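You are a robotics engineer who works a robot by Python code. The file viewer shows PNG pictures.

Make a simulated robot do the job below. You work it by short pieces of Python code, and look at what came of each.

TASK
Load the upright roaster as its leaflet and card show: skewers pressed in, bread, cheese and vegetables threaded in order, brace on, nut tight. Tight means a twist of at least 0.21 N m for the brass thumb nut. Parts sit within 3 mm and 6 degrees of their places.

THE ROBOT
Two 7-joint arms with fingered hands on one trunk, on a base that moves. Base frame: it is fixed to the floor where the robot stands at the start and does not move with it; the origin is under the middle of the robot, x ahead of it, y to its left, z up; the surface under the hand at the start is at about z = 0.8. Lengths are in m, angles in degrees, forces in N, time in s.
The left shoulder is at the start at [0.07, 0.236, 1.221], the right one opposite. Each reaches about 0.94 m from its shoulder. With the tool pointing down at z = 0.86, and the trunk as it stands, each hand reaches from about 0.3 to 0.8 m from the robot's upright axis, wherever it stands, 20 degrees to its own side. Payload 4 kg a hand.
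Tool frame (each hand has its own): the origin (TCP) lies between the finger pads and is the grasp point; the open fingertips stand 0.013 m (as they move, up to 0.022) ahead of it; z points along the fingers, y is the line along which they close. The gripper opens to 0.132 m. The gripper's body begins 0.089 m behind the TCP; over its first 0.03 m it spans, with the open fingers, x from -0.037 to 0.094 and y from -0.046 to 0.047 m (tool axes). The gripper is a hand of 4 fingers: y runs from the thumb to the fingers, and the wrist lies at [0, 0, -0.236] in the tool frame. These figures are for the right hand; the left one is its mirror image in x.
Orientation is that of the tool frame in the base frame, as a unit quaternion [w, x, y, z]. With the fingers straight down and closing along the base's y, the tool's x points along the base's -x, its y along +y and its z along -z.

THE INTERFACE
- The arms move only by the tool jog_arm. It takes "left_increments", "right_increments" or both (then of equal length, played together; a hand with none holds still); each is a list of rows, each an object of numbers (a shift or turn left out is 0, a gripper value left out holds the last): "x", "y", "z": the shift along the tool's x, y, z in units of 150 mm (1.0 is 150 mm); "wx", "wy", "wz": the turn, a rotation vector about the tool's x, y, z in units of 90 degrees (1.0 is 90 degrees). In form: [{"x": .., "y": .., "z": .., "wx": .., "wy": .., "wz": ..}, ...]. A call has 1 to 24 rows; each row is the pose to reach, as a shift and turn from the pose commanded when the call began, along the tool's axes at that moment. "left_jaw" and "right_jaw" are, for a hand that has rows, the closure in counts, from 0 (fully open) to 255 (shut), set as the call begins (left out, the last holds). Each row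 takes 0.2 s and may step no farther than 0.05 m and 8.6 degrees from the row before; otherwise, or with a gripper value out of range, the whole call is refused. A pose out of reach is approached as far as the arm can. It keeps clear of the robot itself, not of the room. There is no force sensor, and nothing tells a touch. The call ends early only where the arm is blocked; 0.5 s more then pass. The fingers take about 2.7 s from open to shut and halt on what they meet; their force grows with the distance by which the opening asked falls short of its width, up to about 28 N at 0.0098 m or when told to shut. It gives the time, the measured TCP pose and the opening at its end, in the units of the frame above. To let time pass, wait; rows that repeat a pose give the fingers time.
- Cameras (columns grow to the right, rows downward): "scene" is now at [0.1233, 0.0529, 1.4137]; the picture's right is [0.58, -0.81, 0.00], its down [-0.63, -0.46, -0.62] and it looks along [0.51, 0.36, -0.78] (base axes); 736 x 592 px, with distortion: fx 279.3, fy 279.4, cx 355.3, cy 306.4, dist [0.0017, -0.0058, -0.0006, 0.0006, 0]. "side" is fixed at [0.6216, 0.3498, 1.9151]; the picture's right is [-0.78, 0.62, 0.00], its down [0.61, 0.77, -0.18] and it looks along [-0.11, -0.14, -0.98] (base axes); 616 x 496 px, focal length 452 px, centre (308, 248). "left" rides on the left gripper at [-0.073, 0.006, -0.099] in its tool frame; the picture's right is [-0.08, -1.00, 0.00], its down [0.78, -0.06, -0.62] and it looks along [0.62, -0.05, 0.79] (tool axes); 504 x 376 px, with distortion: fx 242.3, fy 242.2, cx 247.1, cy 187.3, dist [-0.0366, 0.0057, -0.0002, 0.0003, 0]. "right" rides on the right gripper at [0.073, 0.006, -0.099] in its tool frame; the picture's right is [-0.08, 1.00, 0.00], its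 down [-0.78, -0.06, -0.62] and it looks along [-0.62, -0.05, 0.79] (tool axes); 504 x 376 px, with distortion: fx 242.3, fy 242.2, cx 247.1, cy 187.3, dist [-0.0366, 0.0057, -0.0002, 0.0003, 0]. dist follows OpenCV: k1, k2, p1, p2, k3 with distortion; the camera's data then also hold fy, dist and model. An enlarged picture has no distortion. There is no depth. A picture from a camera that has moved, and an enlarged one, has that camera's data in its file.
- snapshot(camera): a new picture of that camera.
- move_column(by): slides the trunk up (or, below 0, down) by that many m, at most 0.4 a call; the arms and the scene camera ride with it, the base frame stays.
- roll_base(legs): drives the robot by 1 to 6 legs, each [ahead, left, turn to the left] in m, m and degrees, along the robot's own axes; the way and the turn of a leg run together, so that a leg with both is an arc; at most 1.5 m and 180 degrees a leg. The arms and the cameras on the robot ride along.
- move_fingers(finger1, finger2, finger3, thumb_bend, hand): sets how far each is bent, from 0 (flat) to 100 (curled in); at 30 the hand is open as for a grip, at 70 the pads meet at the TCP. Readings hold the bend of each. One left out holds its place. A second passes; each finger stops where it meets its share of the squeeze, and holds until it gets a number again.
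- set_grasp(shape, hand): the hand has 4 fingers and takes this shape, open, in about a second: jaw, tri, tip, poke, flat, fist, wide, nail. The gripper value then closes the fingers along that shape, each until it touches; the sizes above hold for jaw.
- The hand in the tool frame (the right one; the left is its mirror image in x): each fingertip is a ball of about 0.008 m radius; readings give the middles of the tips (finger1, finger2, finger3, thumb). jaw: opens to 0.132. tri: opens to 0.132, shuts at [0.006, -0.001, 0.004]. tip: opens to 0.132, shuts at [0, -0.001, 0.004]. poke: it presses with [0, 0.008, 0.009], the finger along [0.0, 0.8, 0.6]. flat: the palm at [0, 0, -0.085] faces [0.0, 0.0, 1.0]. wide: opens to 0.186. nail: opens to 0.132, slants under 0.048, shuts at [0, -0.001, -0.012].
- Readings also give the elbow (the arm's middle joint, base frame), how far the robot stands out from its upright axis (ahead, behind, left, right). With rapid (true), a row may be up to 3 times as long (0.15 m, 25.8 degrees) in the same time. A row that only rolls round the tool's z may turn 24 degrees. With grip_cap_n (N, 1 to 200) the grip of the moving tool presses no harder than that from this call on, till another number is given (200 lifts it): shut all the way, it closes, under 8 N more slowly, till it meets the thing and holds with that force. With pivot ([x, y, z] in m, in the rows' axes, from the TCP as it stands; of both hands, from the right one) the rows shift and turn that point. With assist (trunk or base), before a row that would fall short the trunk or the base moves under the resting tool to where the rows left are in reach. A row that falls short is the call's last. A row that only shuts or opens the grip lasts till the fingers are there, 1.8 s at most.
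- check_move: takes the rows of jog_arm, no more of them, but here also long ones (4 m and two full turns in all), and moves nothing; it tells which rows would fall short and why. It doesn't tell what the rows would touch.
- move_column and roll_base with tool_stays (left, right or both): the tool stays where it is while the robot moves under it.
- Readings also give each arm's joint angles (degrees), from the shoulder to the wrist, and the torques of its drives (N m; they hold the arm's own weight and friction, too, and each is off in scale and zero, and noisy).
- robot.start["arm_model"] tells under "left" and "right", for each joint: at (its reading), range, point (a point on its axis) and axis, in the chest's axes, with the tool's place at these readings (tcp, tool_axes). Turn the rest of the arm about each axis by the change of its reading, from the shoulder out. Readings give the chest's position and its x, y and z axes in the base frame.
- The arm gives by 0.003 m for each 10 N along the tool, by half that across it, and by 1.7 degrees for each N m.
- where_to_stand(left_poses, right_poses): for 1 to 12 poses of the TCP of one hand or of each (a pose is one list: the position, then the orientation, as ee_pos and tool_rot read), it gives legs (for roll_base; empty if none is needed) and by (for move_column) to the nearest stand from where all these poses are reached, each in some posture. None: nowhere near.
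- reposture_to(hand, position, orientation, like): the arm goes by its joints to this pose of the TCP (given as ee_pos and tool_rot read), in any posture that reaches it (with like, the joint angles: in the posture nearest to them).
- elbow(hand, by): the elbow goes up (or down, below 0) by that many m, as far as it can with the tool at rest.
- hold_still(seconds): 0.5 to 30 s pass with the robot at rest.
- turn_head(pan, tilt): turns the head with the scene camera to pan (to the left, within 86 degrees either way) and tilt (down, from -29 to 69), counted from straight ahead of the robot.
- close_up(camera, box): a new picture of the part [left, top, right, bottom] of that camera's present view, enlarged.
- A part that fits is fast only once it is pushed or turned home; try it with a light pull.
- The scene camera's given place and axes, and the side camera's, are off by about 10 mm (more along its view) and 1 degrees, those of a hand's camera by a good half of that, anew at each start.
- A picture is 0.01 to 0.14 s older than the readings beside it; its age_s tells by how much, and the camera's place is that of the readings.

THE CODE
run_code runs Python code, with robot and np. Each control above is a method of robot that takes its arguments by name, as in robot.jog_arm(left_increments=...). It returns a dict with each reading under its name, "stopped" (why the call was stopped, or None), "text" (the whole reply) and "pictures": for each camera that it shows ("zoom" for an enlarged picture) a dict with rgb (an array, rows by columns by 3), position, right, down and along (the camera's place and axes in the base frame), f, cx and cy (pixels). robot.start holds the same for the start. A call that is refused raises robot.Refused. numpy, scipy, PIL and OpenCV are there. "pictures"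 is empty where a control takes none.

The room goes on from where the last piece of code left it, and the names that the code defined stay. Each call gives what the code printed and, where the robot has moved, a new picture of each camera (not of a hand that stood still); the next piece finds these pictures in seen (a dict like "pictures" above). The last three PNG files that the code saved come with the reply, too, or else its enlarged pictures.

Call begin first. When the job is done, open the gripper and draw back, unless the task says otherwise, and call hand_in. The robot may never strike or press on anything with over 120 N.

Request:
begin()

```text
The code runs in /workdir/runs/start0.
time_s: 0.0
left_ee_pos: [0.3915, 0.5716, 1.0316]
left_tool_rot: [0.0, 0.001, 1.0, -0.001]
left_finger_gap: 0.1317
left_shape: jaw
left_bend: [30.0, 30.0, 30.0, 30.0]
left_fingertips: [[-0.0228, 0.0739, 0.0044], [-0.0002, 0.0748, 0.005], [0.0229, 0.0739, 0.0057], [-0.0001, -0.0761, 0.0033]]
left_joint angles: [-8.2, 142.6, -26.4, 106.8, -38.0, 39.5, -152.6]
left_joint torques: [9.82, 15.64, 4.01, -5.63, -0.02, -0.06, 0.15]
left_elbow: [0.1367, 0.4568, 1.4822]
right_ee_pos: [0.4787, 0.0838, 1.1375]
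right_tool_rot: [-0.001, 0.0, 1.0, 0.0]
right_finger_gap: 0.1323
right_shape: jaw
right_bend: [30.0, 30.0, 30.0, 30.0]
right_fingertips: [[0.0233, 0.0741, 0.005], [-0.0005, 0.0741, 0.0054], [-0.0233, 0.0742, 0.0051], [-0.0002, -0.0752, 0.0036]]
right_joint angles: [129.8, -4.0, -101.9, 79.5, -83.7, 41.6, 81.6]
right_joint torques: [16.85, 5.98, 8.57, -4.68, -0.06, 0.0, 0.18]
right_elbow: [0.3395, -0.1808, 1.4369]
trunk travel left (down, up): [-0.7, 0.24]
robot x, y, heading: [-0.0037, 0.0015, 0.0]
stands out: [0.527, 0.288, 0.655, 0.294]
chest position: [0.0037, 0.0032, 1.2204]
chest axes: [[1.0, 0.0, -0.0029], [0.0, 1.0, -0.0022], [0.0029, 0.0022, 1.0]]
head pan, tilt: [35.7, 51.2]
at 0 s; pictures: scene, right, left, side
```

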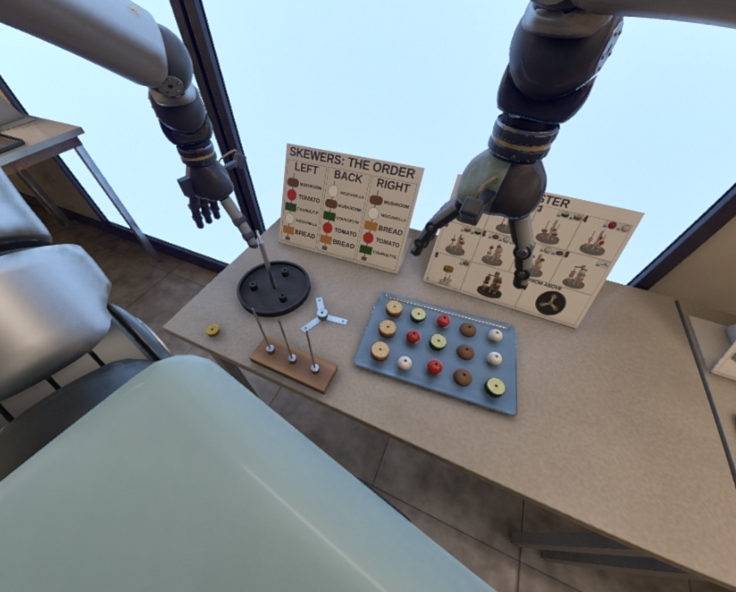

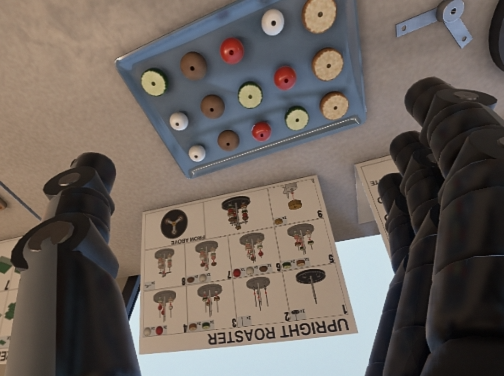

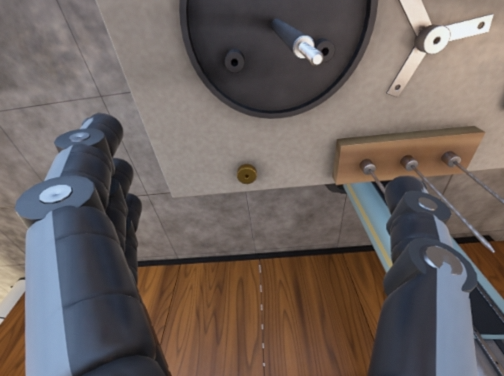

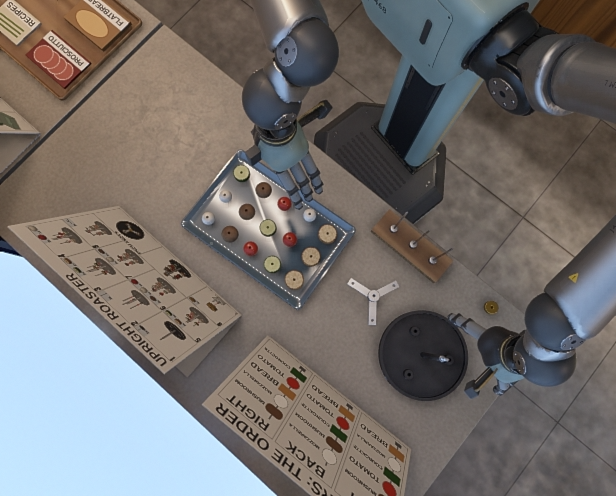

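```python
import numpy as np, cv2, json
from PIL import Image
print(robot.start.keys())
print(robot.start['arm_model'])
for k,p in robot.start['pictures'].items():
    print(k, {a:b for a,b in p.items() if a!='rgb'})
def save(rgb,name,scale=1,rot=0):
    im=Image.fromarray(np.asarray(rgb).astype(np.uint8))
    if rot: im=im.rotate(rot,expand=True,resample=Image.BICUBIC)
    if scale!=1: im=im.resize((int(im.width*scale),int(im.height*scale)),Image.LANCZOS)
    im.save(name)
r=robot.close_up(camera='scene',box=[270,135,435,280]); save(r['pictures']['zoom']['rgb'],'a.png')
print({a:b for a,b in r['pictures']['zoom'].items() if a!='rgb'}, r['pictures']['zoom']['rgb'].shape)
r=robot.close_up(camera='right',box=[130,170,365,360]); save(r['pictures']['zoom']['rgb'],'b.png',rot=180)
r=robot.close_up(camera='side',box=[0,190,250,390]); save(r['pictures']['zoom']['rgb'],'c.png',rot=220)
```

```text
dict_keys(['stopped', 'text', 'time_s', 'left_ee_pos', 'left_tool_rot', 'left_finger_gap', 'left_shape', 'left_bend', 'left_fingertips', 'left_joint angles', 'left_joint torques', 'left_elbow', 'right_ee_pos', 'right_tool_rot', 'right_finger_gap', 'right_shape', 'right_bend', 'right_fingertips', 'right_joint angles', 'right_joint torques', 'right_elbow', 'trunk travel left (down, up)', 'robot x, y, heading', 'stands out', 'chest position', 'chest axes', 'head pan, tilt', 'pictures', 'arm_model'])
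{'left': {'at': [-8.17, 142.57, -26.42, 106.84, -38.04, 39.53, -152.58], 'range': [[-66.0, 170.0], [-23.0, 147.0], [-147.0, 147.0], [2.0, 144.0], [-84.0, 84.0], [-115.0, 115.0], [-172.0, 172.0]], 'point': [[0.0664, 0.1596, 0.0008], [0.0664, 0.2329, 0.001], [0.078, 0.296, 0.0831], [0.1315, 0.4545, 0.2623], [0.3613, 0.5217, 0.1134], [0.3846, 0.5663, 0.0531], [0.3849, 0.5664, -0.0019]], 'axis': [[0.0, -1.0, -0.0022], [0.9903, 0.0003, -0.1392], [-0.1105, -0.6061, -0.7877], [-0.5164, 0.7122, -0.4755], [-0.3518, -0.6827, -0.6404], [-0.8878, 0.4603, -0.0029], [-0.005, -0.0032, 1.0]], 'slides': [False, False, False, False, False, False, False], 'tcp': [0.3858, 0.567, -0.1832], 'tool_axes': [[-1.0, -0.0002, -0.005], [-0.0002, 1.0, 0.0032], [0.005, 0.0032, -1.0]]}, 'right': {'at': [129.82, -3.99, -101.89, 79.5, -83.66, 41.57, 81.59], 'range': [[-66.0, 170.0], [-23.0, 147.0], [-147.0, 147.0], [2.0, 144.0], [-84.0, 84.0], [-115.0, 115.0], [-172.0, 172.0]], 'point': [[0.0665, -0.1649, 0.0001], [0.0665, -0.2381, 0.0], [0.1461, -0.2311, 0.0668], [0.3345, -0.1838, 0.2164], [0.4188, 0.0852, 0.2151], [0.4706, 0.0777, 0.1566], [0.4708, 0.0778, 0.1016]], 'axis': [[0.0, -1.0, -0.0022], [0.6426, 0.0017, -0.7662], [0.7644, 0.0681, 0.6412], [-0.6397, 0.204, 0.741], [0.7369, -0.111, 0.6668], [0.1463, 0.9892, 0.003], [0.0048, 0.0024, -1.0]], 'slides': [False, False, False, False, False, False, False], 'tcp': [0.4717, 0.0783, -0.0797], 'tool_axes': [[-1.0, 0.0, -0.0048], [0.0, 1.0, 0.0024], [0.0048, 0.0024, -1.0]]}}
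scene {'position': array([0.1233, 0.0529, 1.4137]), 'right': array([ 5.840e-01, -8.117e-01,  1.000e-04]), 'down': array([-0.6347, -0.4567, -0.6233]), 'along': array([ 0.506,  0.364, -0.782]), 'f': 279.3, 'cx': 355.3, 'cy': 306.4, 'fy': 279.4, 'dist': array([ 0.0017, -0.0058, -0.0006,  0.0006,  0.    ]), 'model': 'radial', 'age_s': 0.042}
right {'position': array([0.4057, 0.0897, 1.2357]), 'right': array([ 0.077 ,  0.997 , -0.0029]), 'down': array([ 0.7848, -0.0587,  0.6169]), 'along': array([ 0.615 , -0.0498, -0.787 ]), 'f': 242.3, 'cx': 247.1, 'cy': 187.3, 'fy': 242.2, 'dist': array([-0.0366,  0.0057, -0.0002,  0.0003,  0.    ]), 'model': 'radial', 'age_s': 0.042}
left {'position': array([0.4653, 0.5759, 1.1317]), 'right': array([ 0.0784, -0.9969,  0.002 ]), 'down': array([-0.7842, -0.0605,  0.6177]), 'along': array([-0.6156, -0.05  , -0.7865]), 'f': 242.3, 'cx': 247.1, 'cy': 187.3, 'fy': 242.2, 'dist': array([-0.0366,  0.0057, -0.0002,  0.0003,  0.    ]), 'model': 'radial', 'age_s': 0.044}
side {'position': array([0.6216, 0.3498, 1.9151]), 'right': array([-0.7836,  0.6213,  0.    ]), 'down': array([ 0.6114,  0.7712, -0.1774]), 'along': array([-0.1102, -0.139 , -0.9841]), 'f': 452.5, 'cx': 308.0, 'cy': 248.0, 'age_s': 0.024}
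{'position': array([0.1233, 0.0529, 1.4137]), 'right': array([ 5.840e-01, -8.117e-01,  1.000e-04]), 'down': array([-0.6347, -0.4567, -0.6233]), 'along': array([ 0.506,  0.364, -0.782]), 'f': 1135.2, 'cx': 379.5, 'cy': 695.8, 'age_s': 0.042} (589, 736, 3)
at 0 s; pictures: a.png, b.png, c.png
```

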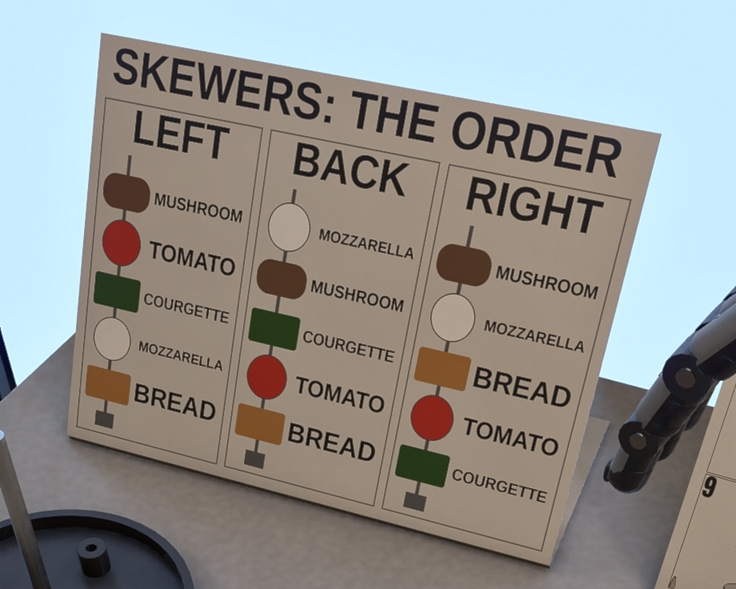

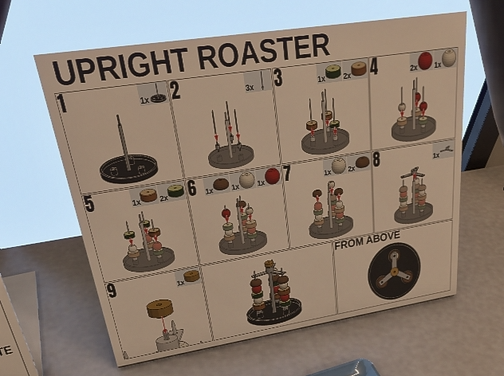

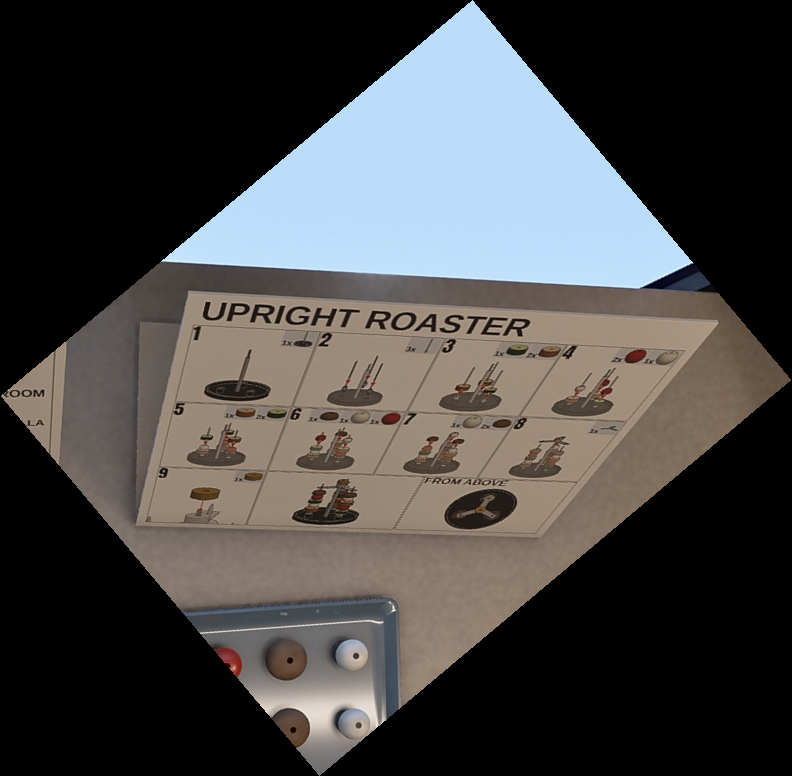

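```python
def zoom(cam,box,name,rot=0,scale=1):
    r=robot.close_up(camera=cam,box=[int(b) for b in box]); p=r['pictures']['zoom']; save(p['rgb'],name,rot=rot,scale=scale); return p
zoom('right',[230,250,350,340],'a.png',180,2)
zoom('right',[135,260,255,350],'b.png',180,2)
zoom('right',[200,175,330,270],'c.png',180,2)
```

```text
at 0 s; pictures: a.png, b.png, c.png
```

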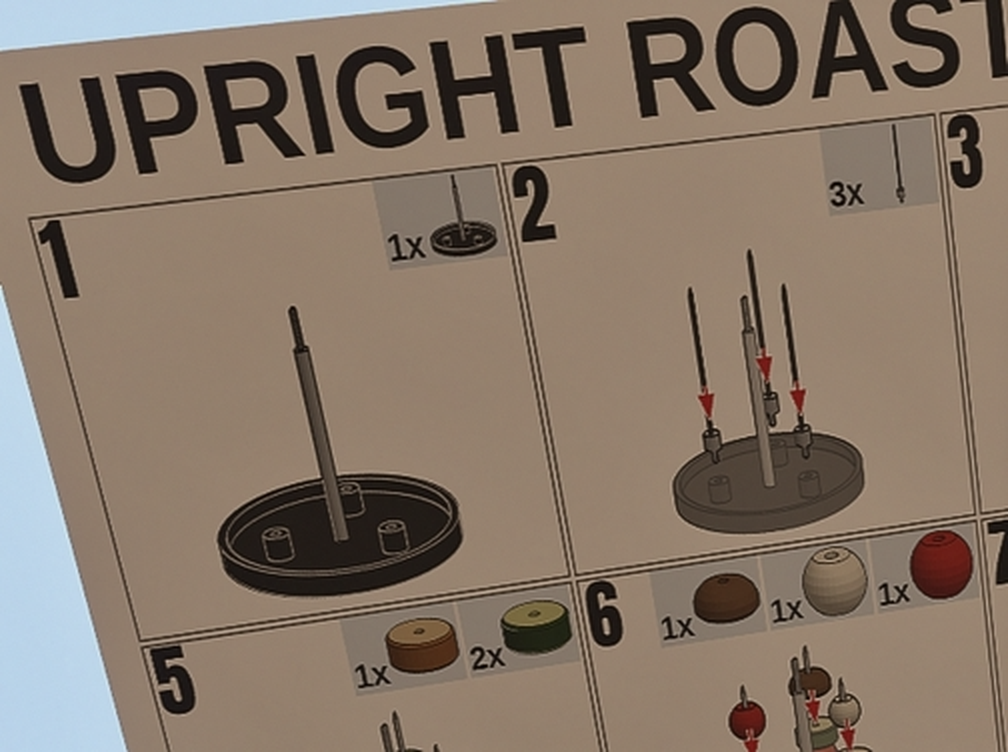

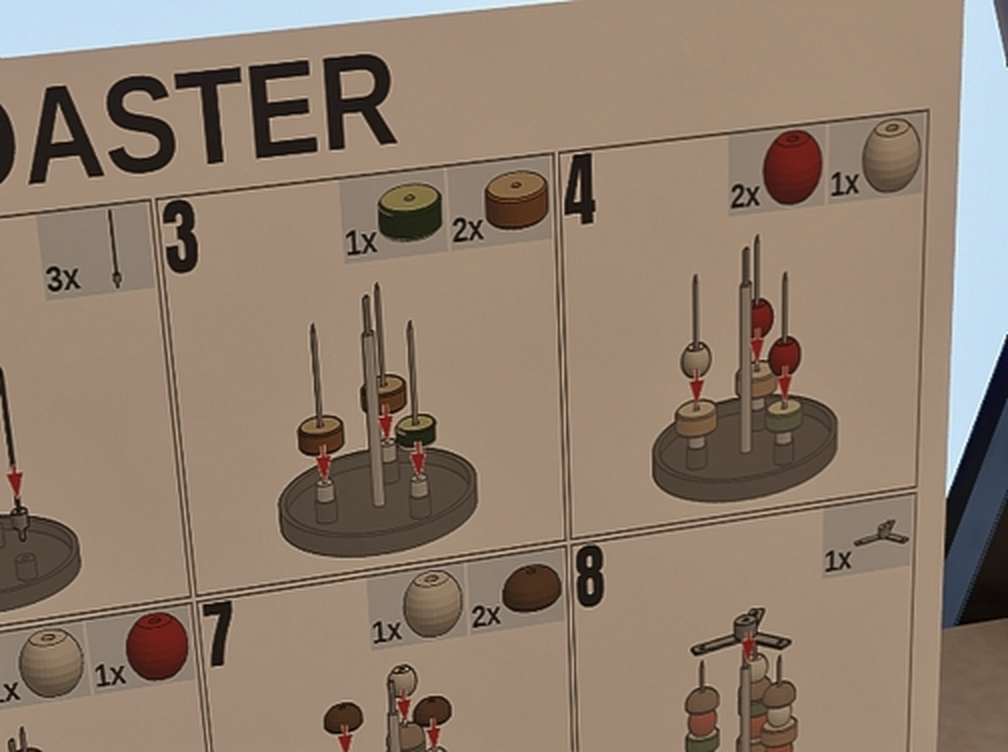

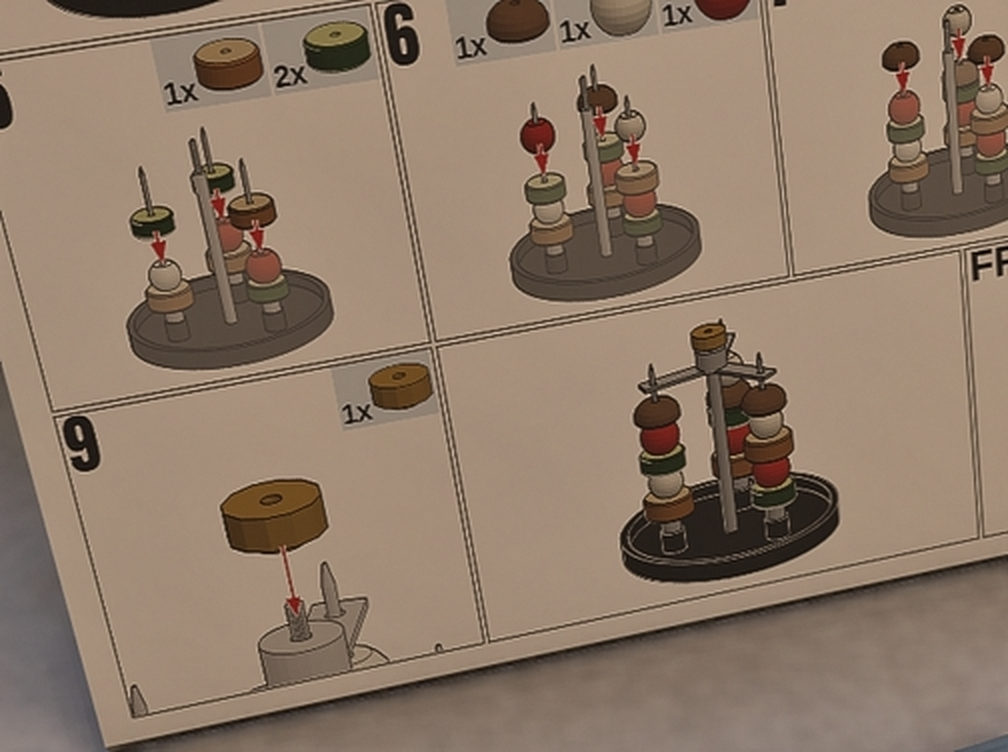

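```python
zoom('right',[135,195,255,285],'a.png',180,2)
zoom('scene',[195,235,360,400],'b.png',0,1.5)
zoom('side',[340,200,520,410],'c.png',0,1.5)
```

```text
at 0 s; pictures: a.png, b.png, c.png
```

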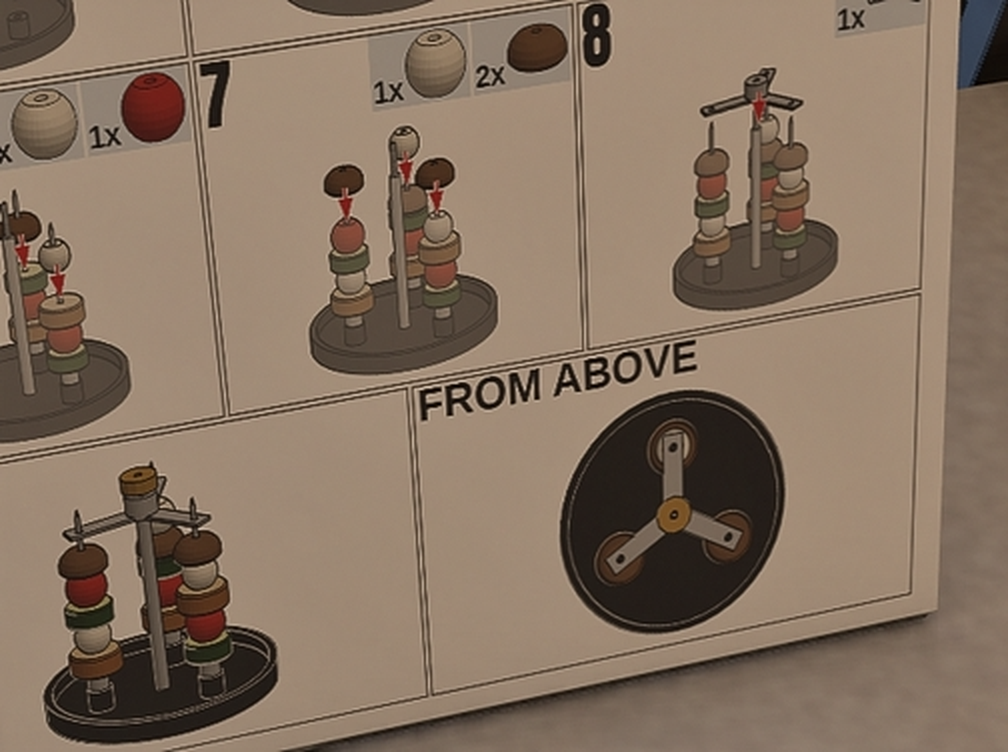

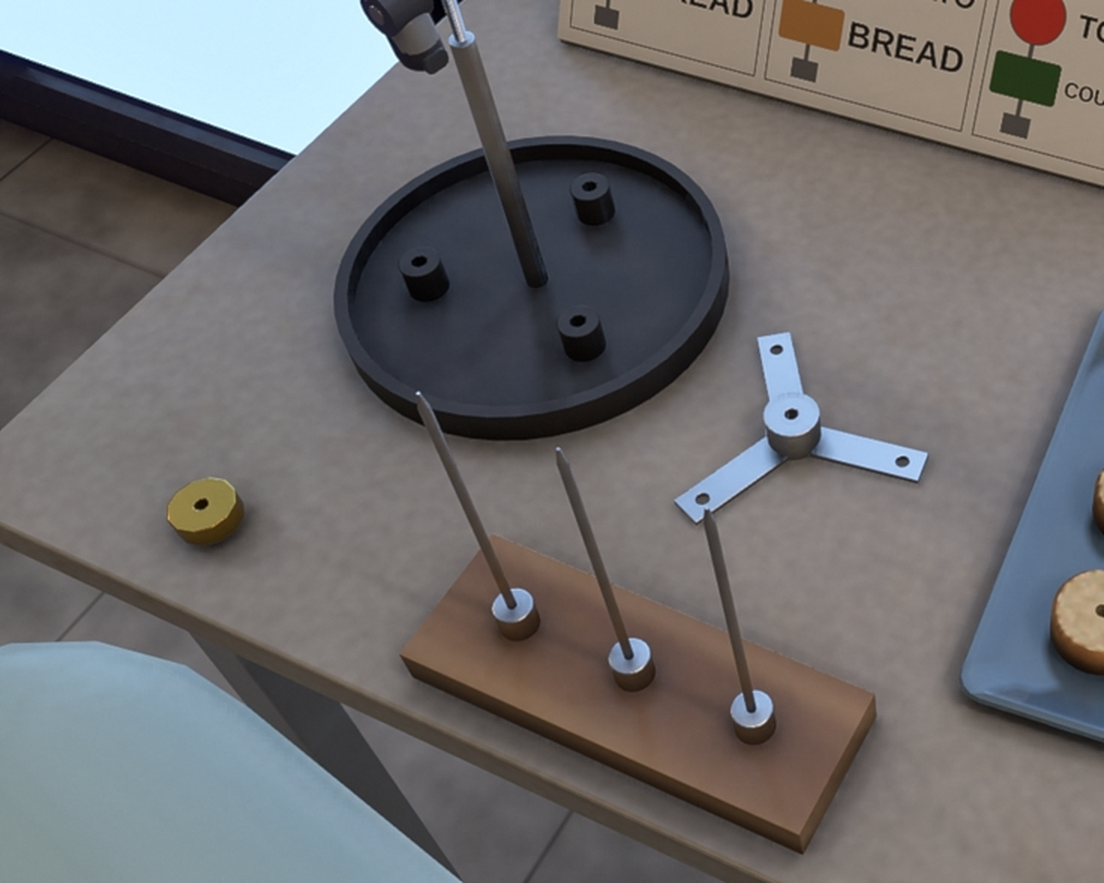

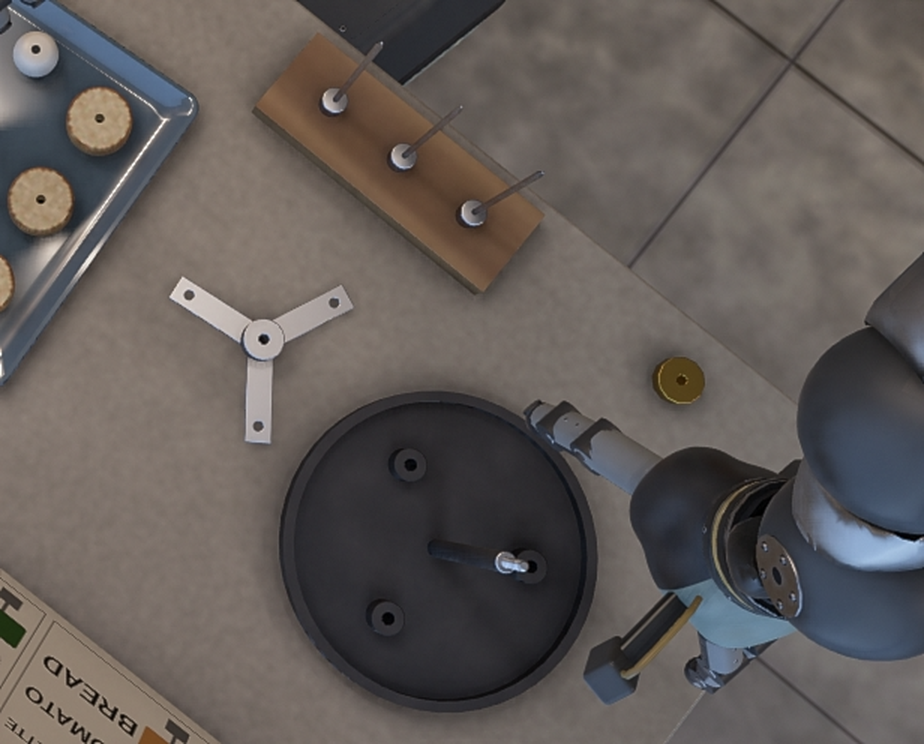

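```python
import time
from scipy.spatial.transform import Rotation as Rot
from scipy.optimize import least_squares
np.set_printoptions(precision=4,suppress=True,linewidth=150)
def camR(p): 
    M=np.stack([p['right'],p['down'],p['along']],1).astype(float)
    U,_,Vt=np.linalg.svd(M); return U@Vt
def Kof(p): return np.array([[p['f'],0,p['cx']],[0,p.get('fy',p['f']),p['cy']],[0,0,1.]])
def ray(p,uv):
    d=p.get('dist',None)
    xy=cv2.undistortPoints(np.array([[uv]],float),Kof(p),None if d is None else np.array(d,float))[0,0]
    v=camR(p)@np.array([xy[0],xy[1],1.]); return np.array(p['position'],float),v/np.linalg.norm(v)
def onz(p,uv,z):
    o,v=ray(p,uv); return o+v*(z-o[2])/v[2]
def proj(p,X):
    X=np.atleast_2d(X); Xc=(X-p['position'])@camR(p)
    d=p.get('dist',None)
    uv,_=cv2.projectPoints(Xc.reshape(-1,1,3),np.zeros(3),np.zeros(3),Kof(p),np.zeros(5) if d is None else np.array(d,float))
    return uv.reshape(-1,2).squeeze()
def tri(obs):
    A=np.zeros((3,3));b=np.zeros(3)
    rs=[ray(p,uv) for p,uv in obs]
    for o,v in rs:
        M=np.eye(3)-np.outer(v,v);A+=M;b+=M@o
    X=np.linalg.solve(A,b)
    return X,[float(np.linalg.norm(np.cross(X-o,v))) for o,v in rs]
ps=zoom('scene',[195,235,360,400],'b.png',0,1.5)
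pd=zoom('side',[340,200,520,410],'c.png',0,1.5)
def s15(u): return ((u[0]+.5)/1.5-.5,(u[1]+.5)/1.5-.5)
pts={'nut':((201,504),(681,380)),'sockB':((590,186),(387,618)),'sockR':((578,320),(410,465)),'sockL':((419,261),(531,567)),
'hub':((791,413),(263,339)),'tip1':((418,394),(542,173)),'tip2':((559,449),(461,107)),'tip3':((707,511),(381,43)),
'col1':((511,604),(473,212)),'col2':((629,656),(403,156)),'col3':((751,708),(334,100)),'shoulder':((462,39),(505,562)),
'bh1':((776,349),(258,426)),'bh2':((902,461),(189,295)),'bh3':((702,498),(334,303)),'rackc':((493,536),(482,287)),'rackd':((875,695),(257,105))}
for k,(a,b) in pts.items():
    print(k,*tri([(ps,s15(a)),(pd,s15(b))]))
import os
os.remove('b.png');os.remove('c.png')
```

```text
nut [0.2369 0.5866 0.8122] [0.0037215126740944445, 0.0037215126740943183]
sockB [0.4979 0.5802 0.8226] [0.004616136274148456, 0.004616136274148246]
sockR [0.4216 0.5138 0.8235] [0.004069331802266015, 0.004069331802266198]
sockL [0.402 0.614 0.823] [0.004084149739389173, 0.004084149739388981]
hub [0.4438 0.3886 0.8157] [0.004188086044165362, 0.0041880860441654575]
tip1 [0.2801 0.4089 0.9858] [0.002761403753536921, 0.002761403753536827]
tip2 [0.2919 0.3492 0.9867] [0.0024674926830660646, 0.0024674926830659163]
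tip3 [0.3033 0.2901 0.9853] [0.002425500366429745, 0.002425500366429788]
col1 [0.2793 0.41   0.8354] [0.0037242947939711587, 0.0037242947939712234]
col2 [0.2913 0.3508 0.8339] [0.003374935304990392, 0.0033749353049905106]
col3 [0.3033 0.2915 0.8345] [0.003394357714326869, 0.003394357714326688]
shoulder [0.441  0.5676 0.9685] [0.0037397384090330187, 0.0037397384090330985]
bh1 [0.4818 0.433  0.7978] [0.004317262559039377, 0.004317262559039271]
bh2 [0.4622 0.3335 0.7984] [0.003956839872199794, 0.00395683987219991]
bh3 [0.3863 0.4003 0.7986] [0.0038156689312959873, 0.0038156689312958945]
rackc [0.304  0.4537 0.8197] [0.003553163205719406, 0.003553163205719412]
rackd [0.3439 0.2592 0.8184] [0.002410398351577373, 0.002410398351577352]
at 0 s; pictures: 011_zoom.png, 012_zoom.png
```

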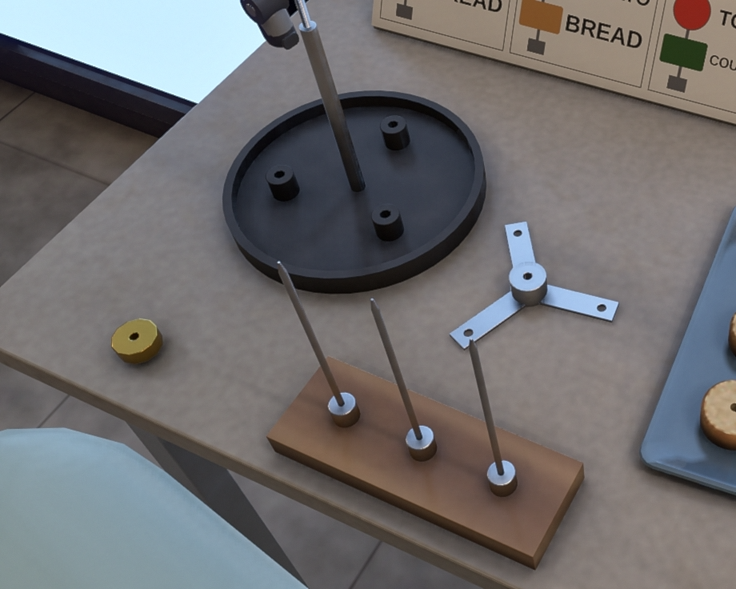

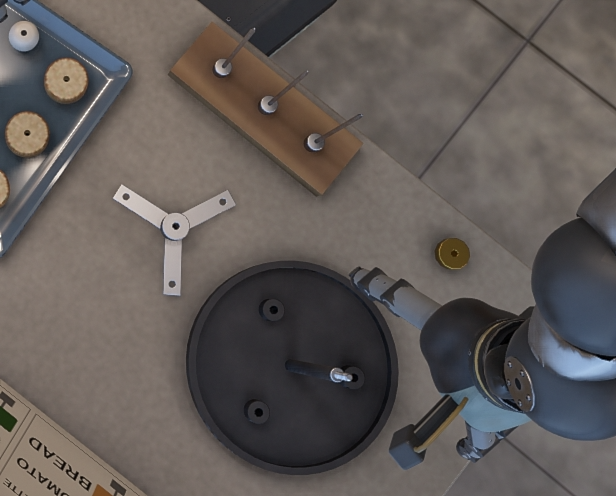

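```python
S=robot.start['pictures']
sd=S['side']; sc=S['scene']
for n,uv in {'edge1':(380,172),'edge2':(160,20),'edge3':(520,288),'edgeL':(470,455),'tray1':(241,150),'tray2':(355,231),'tray3':(299,310),'tray4':(181,224),'leaf1':(141,229),'leaf2':(241,315),'card1':(268,336),'card2':(410,450)}.items():
    print(n,onz(sd,uv,0.797))
for n,uv in {'b1':(315,140),'b2':(345,105),'b3':(445,145),'b4':(442,200),'b5':(412,224),'b6':(325,152)}.items():
    print(n,onz(sd,uv,0.12))
print('corner',onz(sc,(164,327),0.797),onz(sc,(280,217),0.797))
print('cardtopL',tri([(sc,(287,143)),(sd,(335,520))]))
print('cardtopR',tri([(sc,(423,168)),(sd,(203,405))]))
print('leaftopR',tri([(sc,(643,213)),(sd,(7,225))]))
zoom('side',[170,140,370,320],'a.png',0,1.5)
zoom('scene',[345,280,530,425],'b.png',0,1.5)
zoom('scene',[150,130,290,270],'c.png',0,1.5)
```

```text
edge1 [0.2261 0.151  0.797 ]
edge2 [ 0.4192 -0.5634  0.797 ]
edge3 [0.1482 0.5961 0.797 ]
edgeL [0.505  0.8076 0.797 ]
tray1 [ 0.4719 -0.1208  0.797 ]
tray2 [0.3762 0.2315 0.797 ]
tray3 [0.6096 0.2991 0.797 ]
tray4 [ 0.7103 -0.0566  0.797 ]
leaf1 [ 0.7971 -0.1089  0.797 ]
leaf2 [0.7282 0.2205 0.797 ]
card1 [0.7072 0.3016 0.797 ]
card2 [0.607  0.7129 0.797 ]
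b1 [ 0.1103 -0.2477  0.12  ]
b2 [-0.0892 -0.2922  0.12  ]
b3 [-0.304   0.1093  0.12  ]
b4 [-0.1355  0.2813  0.12  ]
b5 [0.0272 0.2814 0.12  ]
b6 [ 0.1107 -0.1799  0.12  ]
corner [0.1666 0.7135 0.797 ] [0.707  0.8244 0.797 ]
cardtopL (array([0.7426, 0.6673, 1.0798]), [0.056906262778522336, 0.056906262778522024])
cardtopR (array([0.851 , 0.3433, 1.0576]), [0.007006400702904132, 0.007006400702904252])
leaftopR (array([ 0.9527, -0.1576,  1.0596]), [0.009871243215166282, 0.00987124321516611])
at 0 s; pictures: a.png, b.png, c.png
```

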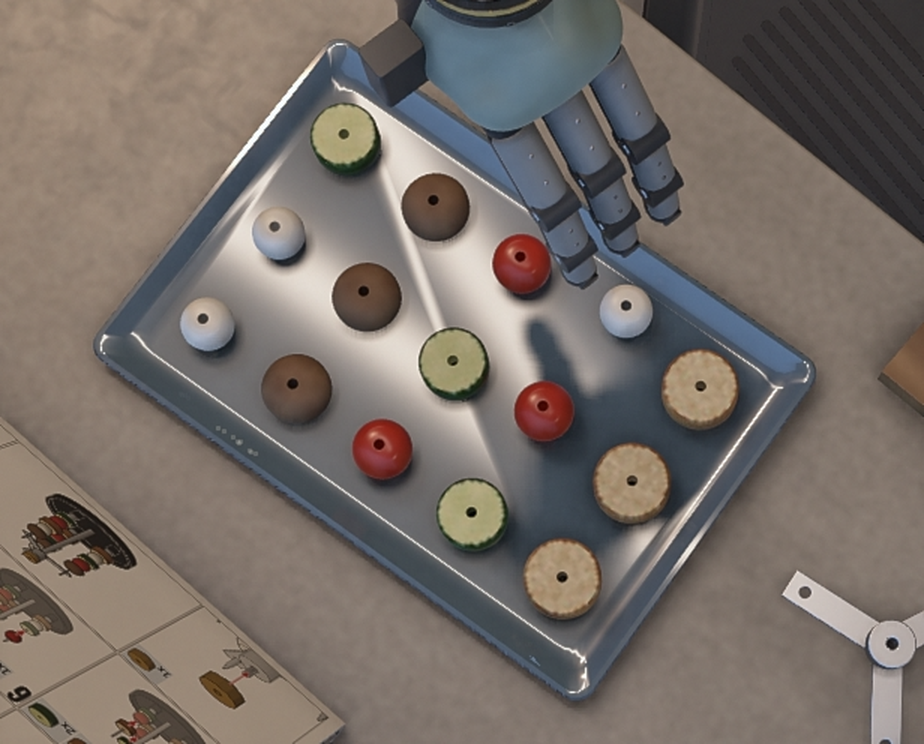

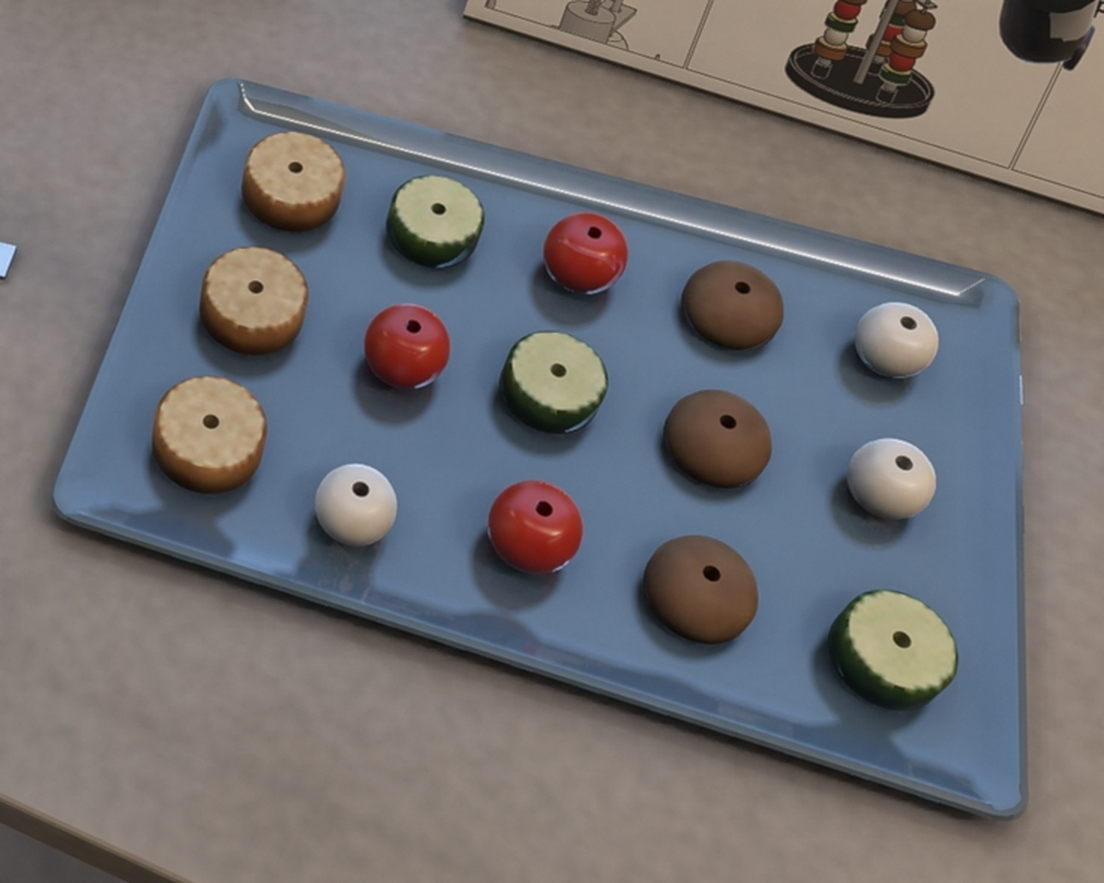

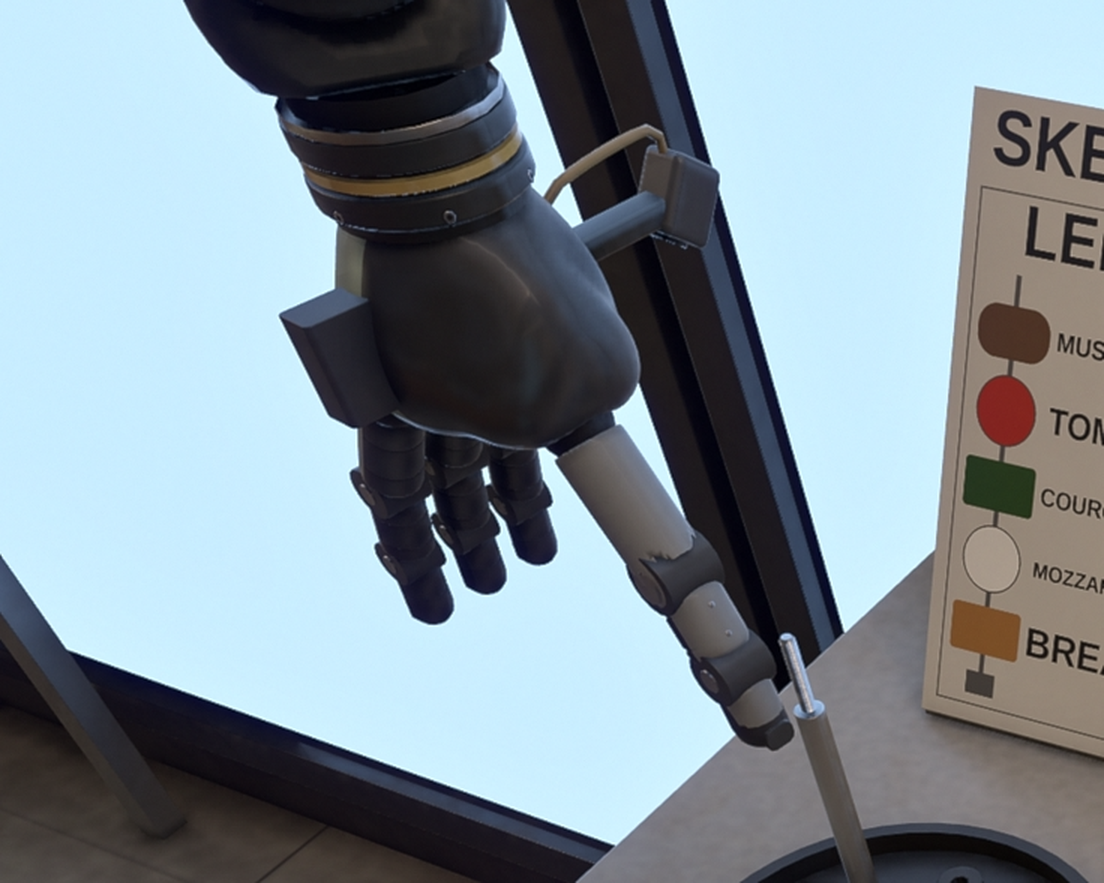

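```python
ST=dict(robot.start)
def upd(r):
    for k,v in r.items():
        if k not in('pictures','text'): ST[k]=v
    if r.get('stopped'): print('STOPPED:',r['stopped'])
    return r
def q2R(q): return Rot.from_quat([q[1],q[2],q[3],q[0]]).as_matrix()
def R2q(R):
    q=Rot.from_matrix(R).as_quat(); return [float(q[3]),float(q[0]),float(q[1]),float(q[2])]
def pose(h): return np.array(ST[h+'_ee_pos'],float),q2R(ST[h+'_tool_rot'])
def ori(h,psi,th,roll=0):
    # heading psi, tilt th from straight down, camera on the upper / forward side
    ps_,t=np.radians(psi),np.radians(th)
    z=np.array([np.sin(t)*np.cos(ps_),np.sin(t)*np.sin(ps_),-np.cos(t)])
    x=np.array([np.cos(t)*np.cos(ps_),np.cos(t)*np.sin(ps_),np.sin(t)])
    if h=='left': x=-x
    R=np.stack([x,np.cross(z,x),z],1)
    return R@Rot.from_euler('z',roll,degrees=True).as_matrix()
def angs(h,R):
    z=R[:,2]; x=R[:,0]*(1 if h=='right' else -1); y=np.cross(z,x)
    psi=np.degrees(np.arctan2(y[0],-y[1])); f=np.array([np.cos(np.radians(psi)),np.sin(np.radians(psi)),0])
    return round(psi,2),round(np.degrees(np.arctan2(z@f,-z[2])),2),round(np.degrees(np.arcsin(y[2])),2)
def mkrows(p0,R0,wps,step=0.03,astep=7.0):
    rows=[];pp,RR=p0,R0
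    for p1,R1 in wps:
        p1=np.array(p1,float); R1=RR if R1 is None else R1
        rv=Rot.from_matrix(RR.T@R1).as_rotvec()
        n=max(1,int(np.ceil(np.linalg.norm(p1-pp)/step-1e-9)),int(np.ceil(np.degrees(np.linalg.norm(rv))/astep-1e-9)))
        for i in range(1,n+1):
            rows.append((pp+(p1-pp)*i/n,RR@Rot.from_rotvec(rv*i/n).as_matrix()))
        pp,RR=p1,R1
    return rows
def rel(p0,R0,rows):
    out=[]
    for p,R in rows:
        d=R0.T@(p-p0)/0.15; w=Rot.from_matrix(R0.T@R).as_rotvec()/(np.pi/2)
        out.append(dict(x=float(d[0]),y=float(d[1]),z=float(d[2]),wx=float(w[0]),wy=float(w[1]),wz=float(w[2])))
    return out
LAST={}
def path(h,wps,step=0.03,astep=7.0,jaw=None,cap=None,hold=0,**kw):
    p0,R0=pose(h); rows=mkrows(p0,R0,wps,step,astep); rows+= [rows[-1]]*hold
    while rows:
        ch,rows=rows[:20],rows[20:]
        a={h+'_increments':rel(p0,R0,ch)}
        if jaw is not None: a[h+'_jaw']=jaw
        if cap is not None: a['grip_cap_n']=cap
        r=upd(robot.jog_arm(**a,**kw)); LAST['r']=r
        if r.get('stopped'): print(r['text'][:400]); return False
        p0,R0=ch[-1]
    return True
def go(h,p,R=None,**kw): return path(h,[(p,R)],**kw)
def mv(h,d,**kw):
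    p,R=pose(h); return path(h,[(p+np.array(d,float),R)],**kw)
def show(h):
    p,R=pose(h); print(h,p,angs(h,R),'gap',ST[h+'_finger_gap'],'q',ST[h+'_joint angles'],'t',ST['time_s'])
def check(h,wps):
    p0,R0=pose(h); r=robot.check_move(**{h+'_increments':rel(p0,R0,mkrows(p0,R0,wps,0.15,25))}); return r['text']
mv('left',[0,0,0.10]); show('left')
print(LAST['r']['text'])
r=upd(robot.turn_head(pan=80,tilt=65)); save(r['pictures']['scene']['rgb'],'a.png')
r=upd(robot.turn_head(pan=-10,tilt=69)); save(r['pictures']['scene']['rgb'],'b.png')
r=upd(robot.turn_head(pan=20,tilt=45))
```

```text
left [0.3916 0.5705 1.1347] (np.float64(-0.11), np.float64(-0.11), np.float64(0.11)) gap 0.1317 q [-1.1, 142.5, -16.9, 99.2, -61.0, 48.7, -165.3] t 1.9
time_s: 1.9
left_ee_pos: [0.3916, 0.5705, 1.1347]
left_tool_rot: [-0.001, 0.001, 1.0, -0.001]
left_finger_gap: 0.1317
left_shape: jaw
left_bend: [30.0, 30.0, 30.0, 30.0]
left_fingertips: [[-0.0228, 0.0739, 0.0044], [-0.0002, 0.0748, 0.005], [0.0229, 0.0739, 0.0057], [-0.0001, -0.0761, 0.0033]]
left_joint angles: [-1.1, 142.5, -16.9, 99.2, -61.0, 48.7, -165.3]
left_joint torques: [9.86, 15.28, 4.84, -5.72, -0.07, -0.01, 0.07]
left_elbow: [0.1063, 0.4542, 1.4904]
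right_ee_pos: [0.4784, 0.0837, 1.1379]
right_tool_rot: [-0.001, 0.0, 1.0, -0.001]
right_finger_gap: 0.1323
right_shape: jaw
right_bend: [30.0, 30.0, 30.0, 30.0]
right_fingertips: [[0.0233, 0.0741, 0.005], [-0.0005, 0.0741, 0.0054], [-0.0233, 0.0742, 0.0051], [-0.0002, -0.0752, 0.0036]]
right_joint angles: [129.8, -4.1, -101.9, 79.4, -83.7, 41.7, 81.5]
right_joint torques: [17.37, 5.5, 7.64, -5.39, -0.06, 0.0, 0.24]
right_elbow: [0.3388, -0.1814, 1.4364]
left joints allow a turn about the tool's z of: [10.0, -340.0]
trunk travel left (down, up): [-0.7, 0.24]
robot x, y, heading: [-0.0037, 0.0015, 0.0]
stands out: [0.527, 0.288, 0.654, 0.295]
chest position: [0.0036, 0.0031, 1.2205]
chest axes: [[1.0, 0.0, -0.0028], [0.0, 1.0, -0.002], [0.0028, 0.002, 1.0]]
head pan, tilt: [35.7, 51.2]
Traceback (most recent call last):
  File "code6", line 61, in <module>
    r=upd(robot.turn_head(pan=80,tilt=65)); save(r['pictures']['scene']['rgb'],'a.png')
                                                 ~~~~~~~~~~~~~^^^^^^^^^
KeyError: 'scene'
at 3 s; pictures: scene, left, side
```

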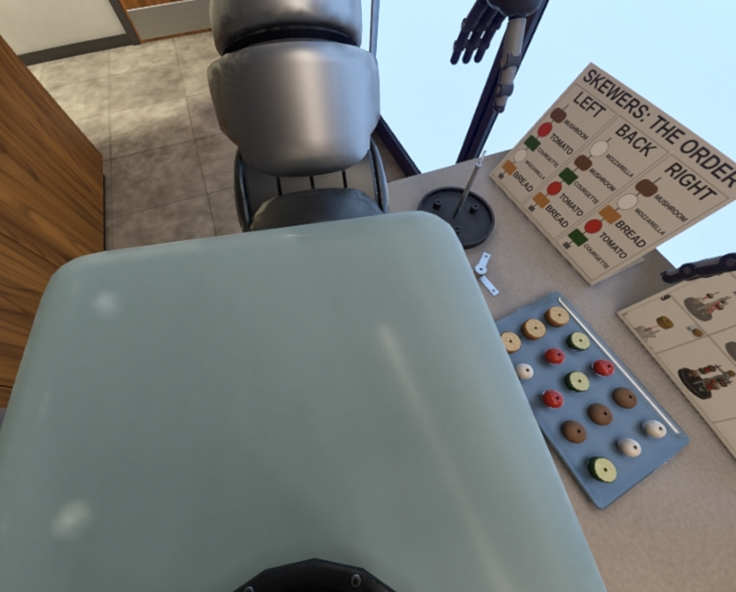

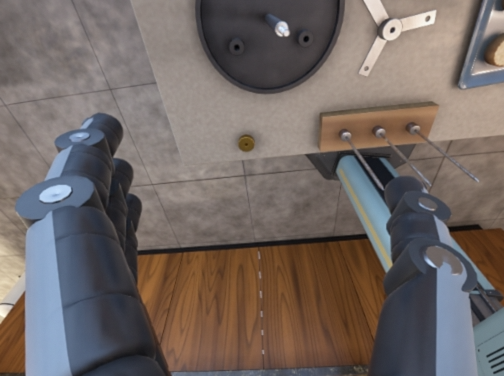

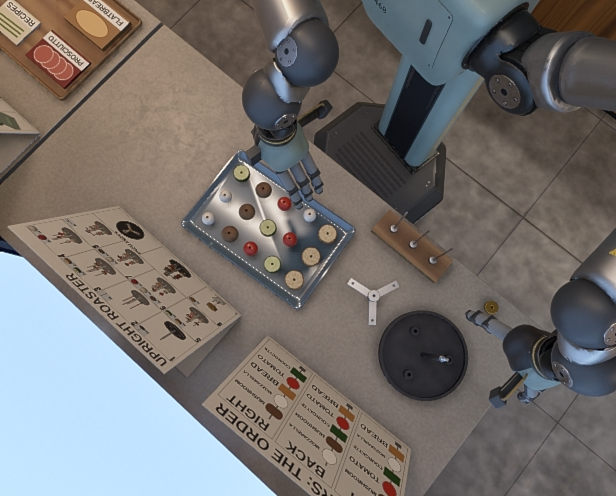

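```python
upd(robot.turn_head(pan=20,tilt=45))
def snap(c): return robot.snapshot(camera=c)['pictures'][c]
AM=robot.start['arm_model']
def chest():
    M=np.array(ST['chest axes'],float).T; U,_,Vt=np.linalg.svd(M); return np.array(ST['chest position'],float),U@Vt
def rodr(a,t):
    K=np.array([[0,-a[2],a[1]],[a[2],0,-a[0]],[-a[1],a[0],0]]); return np.eye(3)+np.sin(t)*K+(1-np.cos(t))*K@K
AMn={h:dict(at=np.array(AM[h]['at']),rg=np.array(AM[h]['range']),pt=np.array(AM[h]['point']),ax=np.array(AM[h]['axis'])/np.linalg.norm(AM[h]['axis'],axis=1)[:,None],tcp=np.array(AM[h]['tcp']),T=np.array(AM[h]['tool_axes']).T) for h in AM}
def fk(h,q,ch=None):
    m=AMn[h]; cp,cR=ch or chest(); R=cR.copy(); t=cp.copy(); P=[];A=[]
    for i in range(7):
        P.append(R@m['pt'][i]+t); A.append(R@m['ax'][i])
        Ri=rodr(m['ax'][i],np.radians(q[i]-m['at'][i])); t=t+R@(m['pt'][i]-Ri@m['pt'][i]); R=R@Ri
    return R@m['tcp']+t,R@m['T'],np.array(P),np.array(A)
for h in ('left','right'):
    p,R,P,A=fk(h,ST[h+'_joint angles']); print(h,p,pose(h)[0],P[3],ST[h+'_elbow'])
def ik(h,p,R,q0,ch=None,it=60,center=0.15):
    rg=AMn[h]['rg']; q=np.array(q0,float); mid=rg.mean(1); half=(rg[:,1]-rg[:,0])/2
    for k in range(it):
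        pp,RR,P,A=fk(h,q,ch)
        e=np.r_[p-pp,0.3*Rot.from_matrix(R@RR.T).as_rotvec()]
        J=np.vstack([np.cross(A,pp-P).T,0.3*A.T])
        Jp=J.T@np.linalg.inv(J@J.T+1e-4*np.eye(6))
        u=(q-mid)/half
        dq=Jp@e+(np.eye(7)-Jp@J)@(-center*u**5 if k<it-10 else 0*u)
        s=np.abs(dq).max()
        if s>0.3: dq*=0.3/s
        q=np.clip(q+np.degrees(dq),rg[:,0]+1,rg[:,1]-1)
    pp,RR,P,A=fk(h,q,ch)
    err=np.linalg.norm(p-pp)+0.3*np.linalg.norm(Rot.from_matrix(R@RR.T).as_rotvec())
    return q,err,min((q-rg[:,0]).min(),(rg[:,1]-q).min()),P
rng=np.random.default_rng(0)
def ikall(h,p,R,ch=None,n=12):
    rg=AMn[h]['rg'];out=[]
    for i in range(n):
        q,e,m,P=ik(h,np.array(p,float),R,rg[:,0]+(rg[:,1]-rg[:,0])*rng.uniform(.15,.85,7),ch)
        if e<0.002 and not any(np.abs(q-o[0]).max()<15 for o in out): out.append((q,m,P[3]))
    return sorted(out,key=lambda o:-o[1])
def stand(x,y,hd,z=1.22): return np.array([x,y,z]),Rot.from_euler('z',hd,degrees=True).as_matrix()
ch=stand(-0.07,0.28,11.4,1.22)
for name,p,ps_,th in [('trayR',(0.49,-0.05,0.815),11,55),('trayL',(0.56,0.22,0.815),11,55),('trayR',(0.49,-0.05,0.815),56,55),('trayL',(0.56,0.22,0.815),56,55),('R',(0.42,0.51,0.85),71,55),('B',(0.5,0.58,0.85),101,55),('L',(0.40,0.61,0.85),40,55),('Lv',(0.40,0.61,0.95),40,0),('sk',(0.28,0.41,0.9),71,90)]:
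    o=ikall('right',p,ori('right',ps_,th),ch,8)
    print(name,ps_,th); [print('   ',np.round(a),round(b),c) for a,b,c in o[:3]]
```

```text
left [0.3884 0.5687 1.1376] [0.3908 0.5709 1.1336] [0.1044 0.4543 1.4907] [0.1046, 0.4534, 1.4909]
right [0.4746 0.0818 1.1391] [0.4785 0.0839 1.1378] [ 0.3388 -0.1795  1.4362] [0.3393, -0.1808, 1.4366]
trayR 11 55
    [-21.  13.  37. 120. -49. -35. 126.] 24 [-0.0321 -0.0514  0.8978]
    [ 23.  90. -78. 121.  23. -29. 169.] 3 [ 0.1276 -0.2775  1.1954]
trayL 11 55
    [ -4.   7. -18. 113.  19. -53.  90.] 30 [0.0583 0.0284 0.873 ]
    [  86.   41. -131.  113.   -4.  -63. -147.] 16 [ 0.3539 -0.092   1.1819]
trayR 56 55
    [-21.  56.  20.  93. -58.  15. 121.] 26 [ 0.0636 -0.2354  1.0354]
    [ 45.  91. -89.  98.  -1.  28. 151.] 21 [ 0.1308 -0.277   1.2   ]
trayL 56 55
    [ 11.  34.  -9.  99. -54. -19. 129.] 30 [ 0.1632 -0.1076  0.9389]
    [ 46.  61. -74. 102. -17.  -6. 154.] 18 [ 0.2427 -0.1945  1.0903]
R 71 55
    [ 19.  10. -35. 103. -49. -43. 128.] 33 [0.1857 0.047  0.9023]
    [  94.   15. -135.  106.    7.  -26. -169.] 3 [0.391  0.0608 1.2249]
B 101 55
    [ 61.   3. -63.  49. -57.   9. 120.] 26 [0.347  0.1305 1.0658]
L 40 55
    [ 40.   1. -84.  93.  19. -67. 135.] 24 [0.2619 0.13   0.9583]
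    [ 29.  -3. -75.  92.  32. -63. 110.] 20 [0.2052 0.1438 0.9233]
    [  81.   -8. -112.   91.  -37.  -59. -130.] 15 [0.3547 0.1999 1.154 ]
Lv 40 0
sk 71 90
    [-26.  14. -16. 124. -38.  -1.  97.] 20 [-0.0603 -0.0386  0.9014]
    [ 11.  47. -73. 125.  17.   1. 114.] 19 [ 0.1452 -0.1593  0.9688]
at 5 s; pictures: scene, side
```

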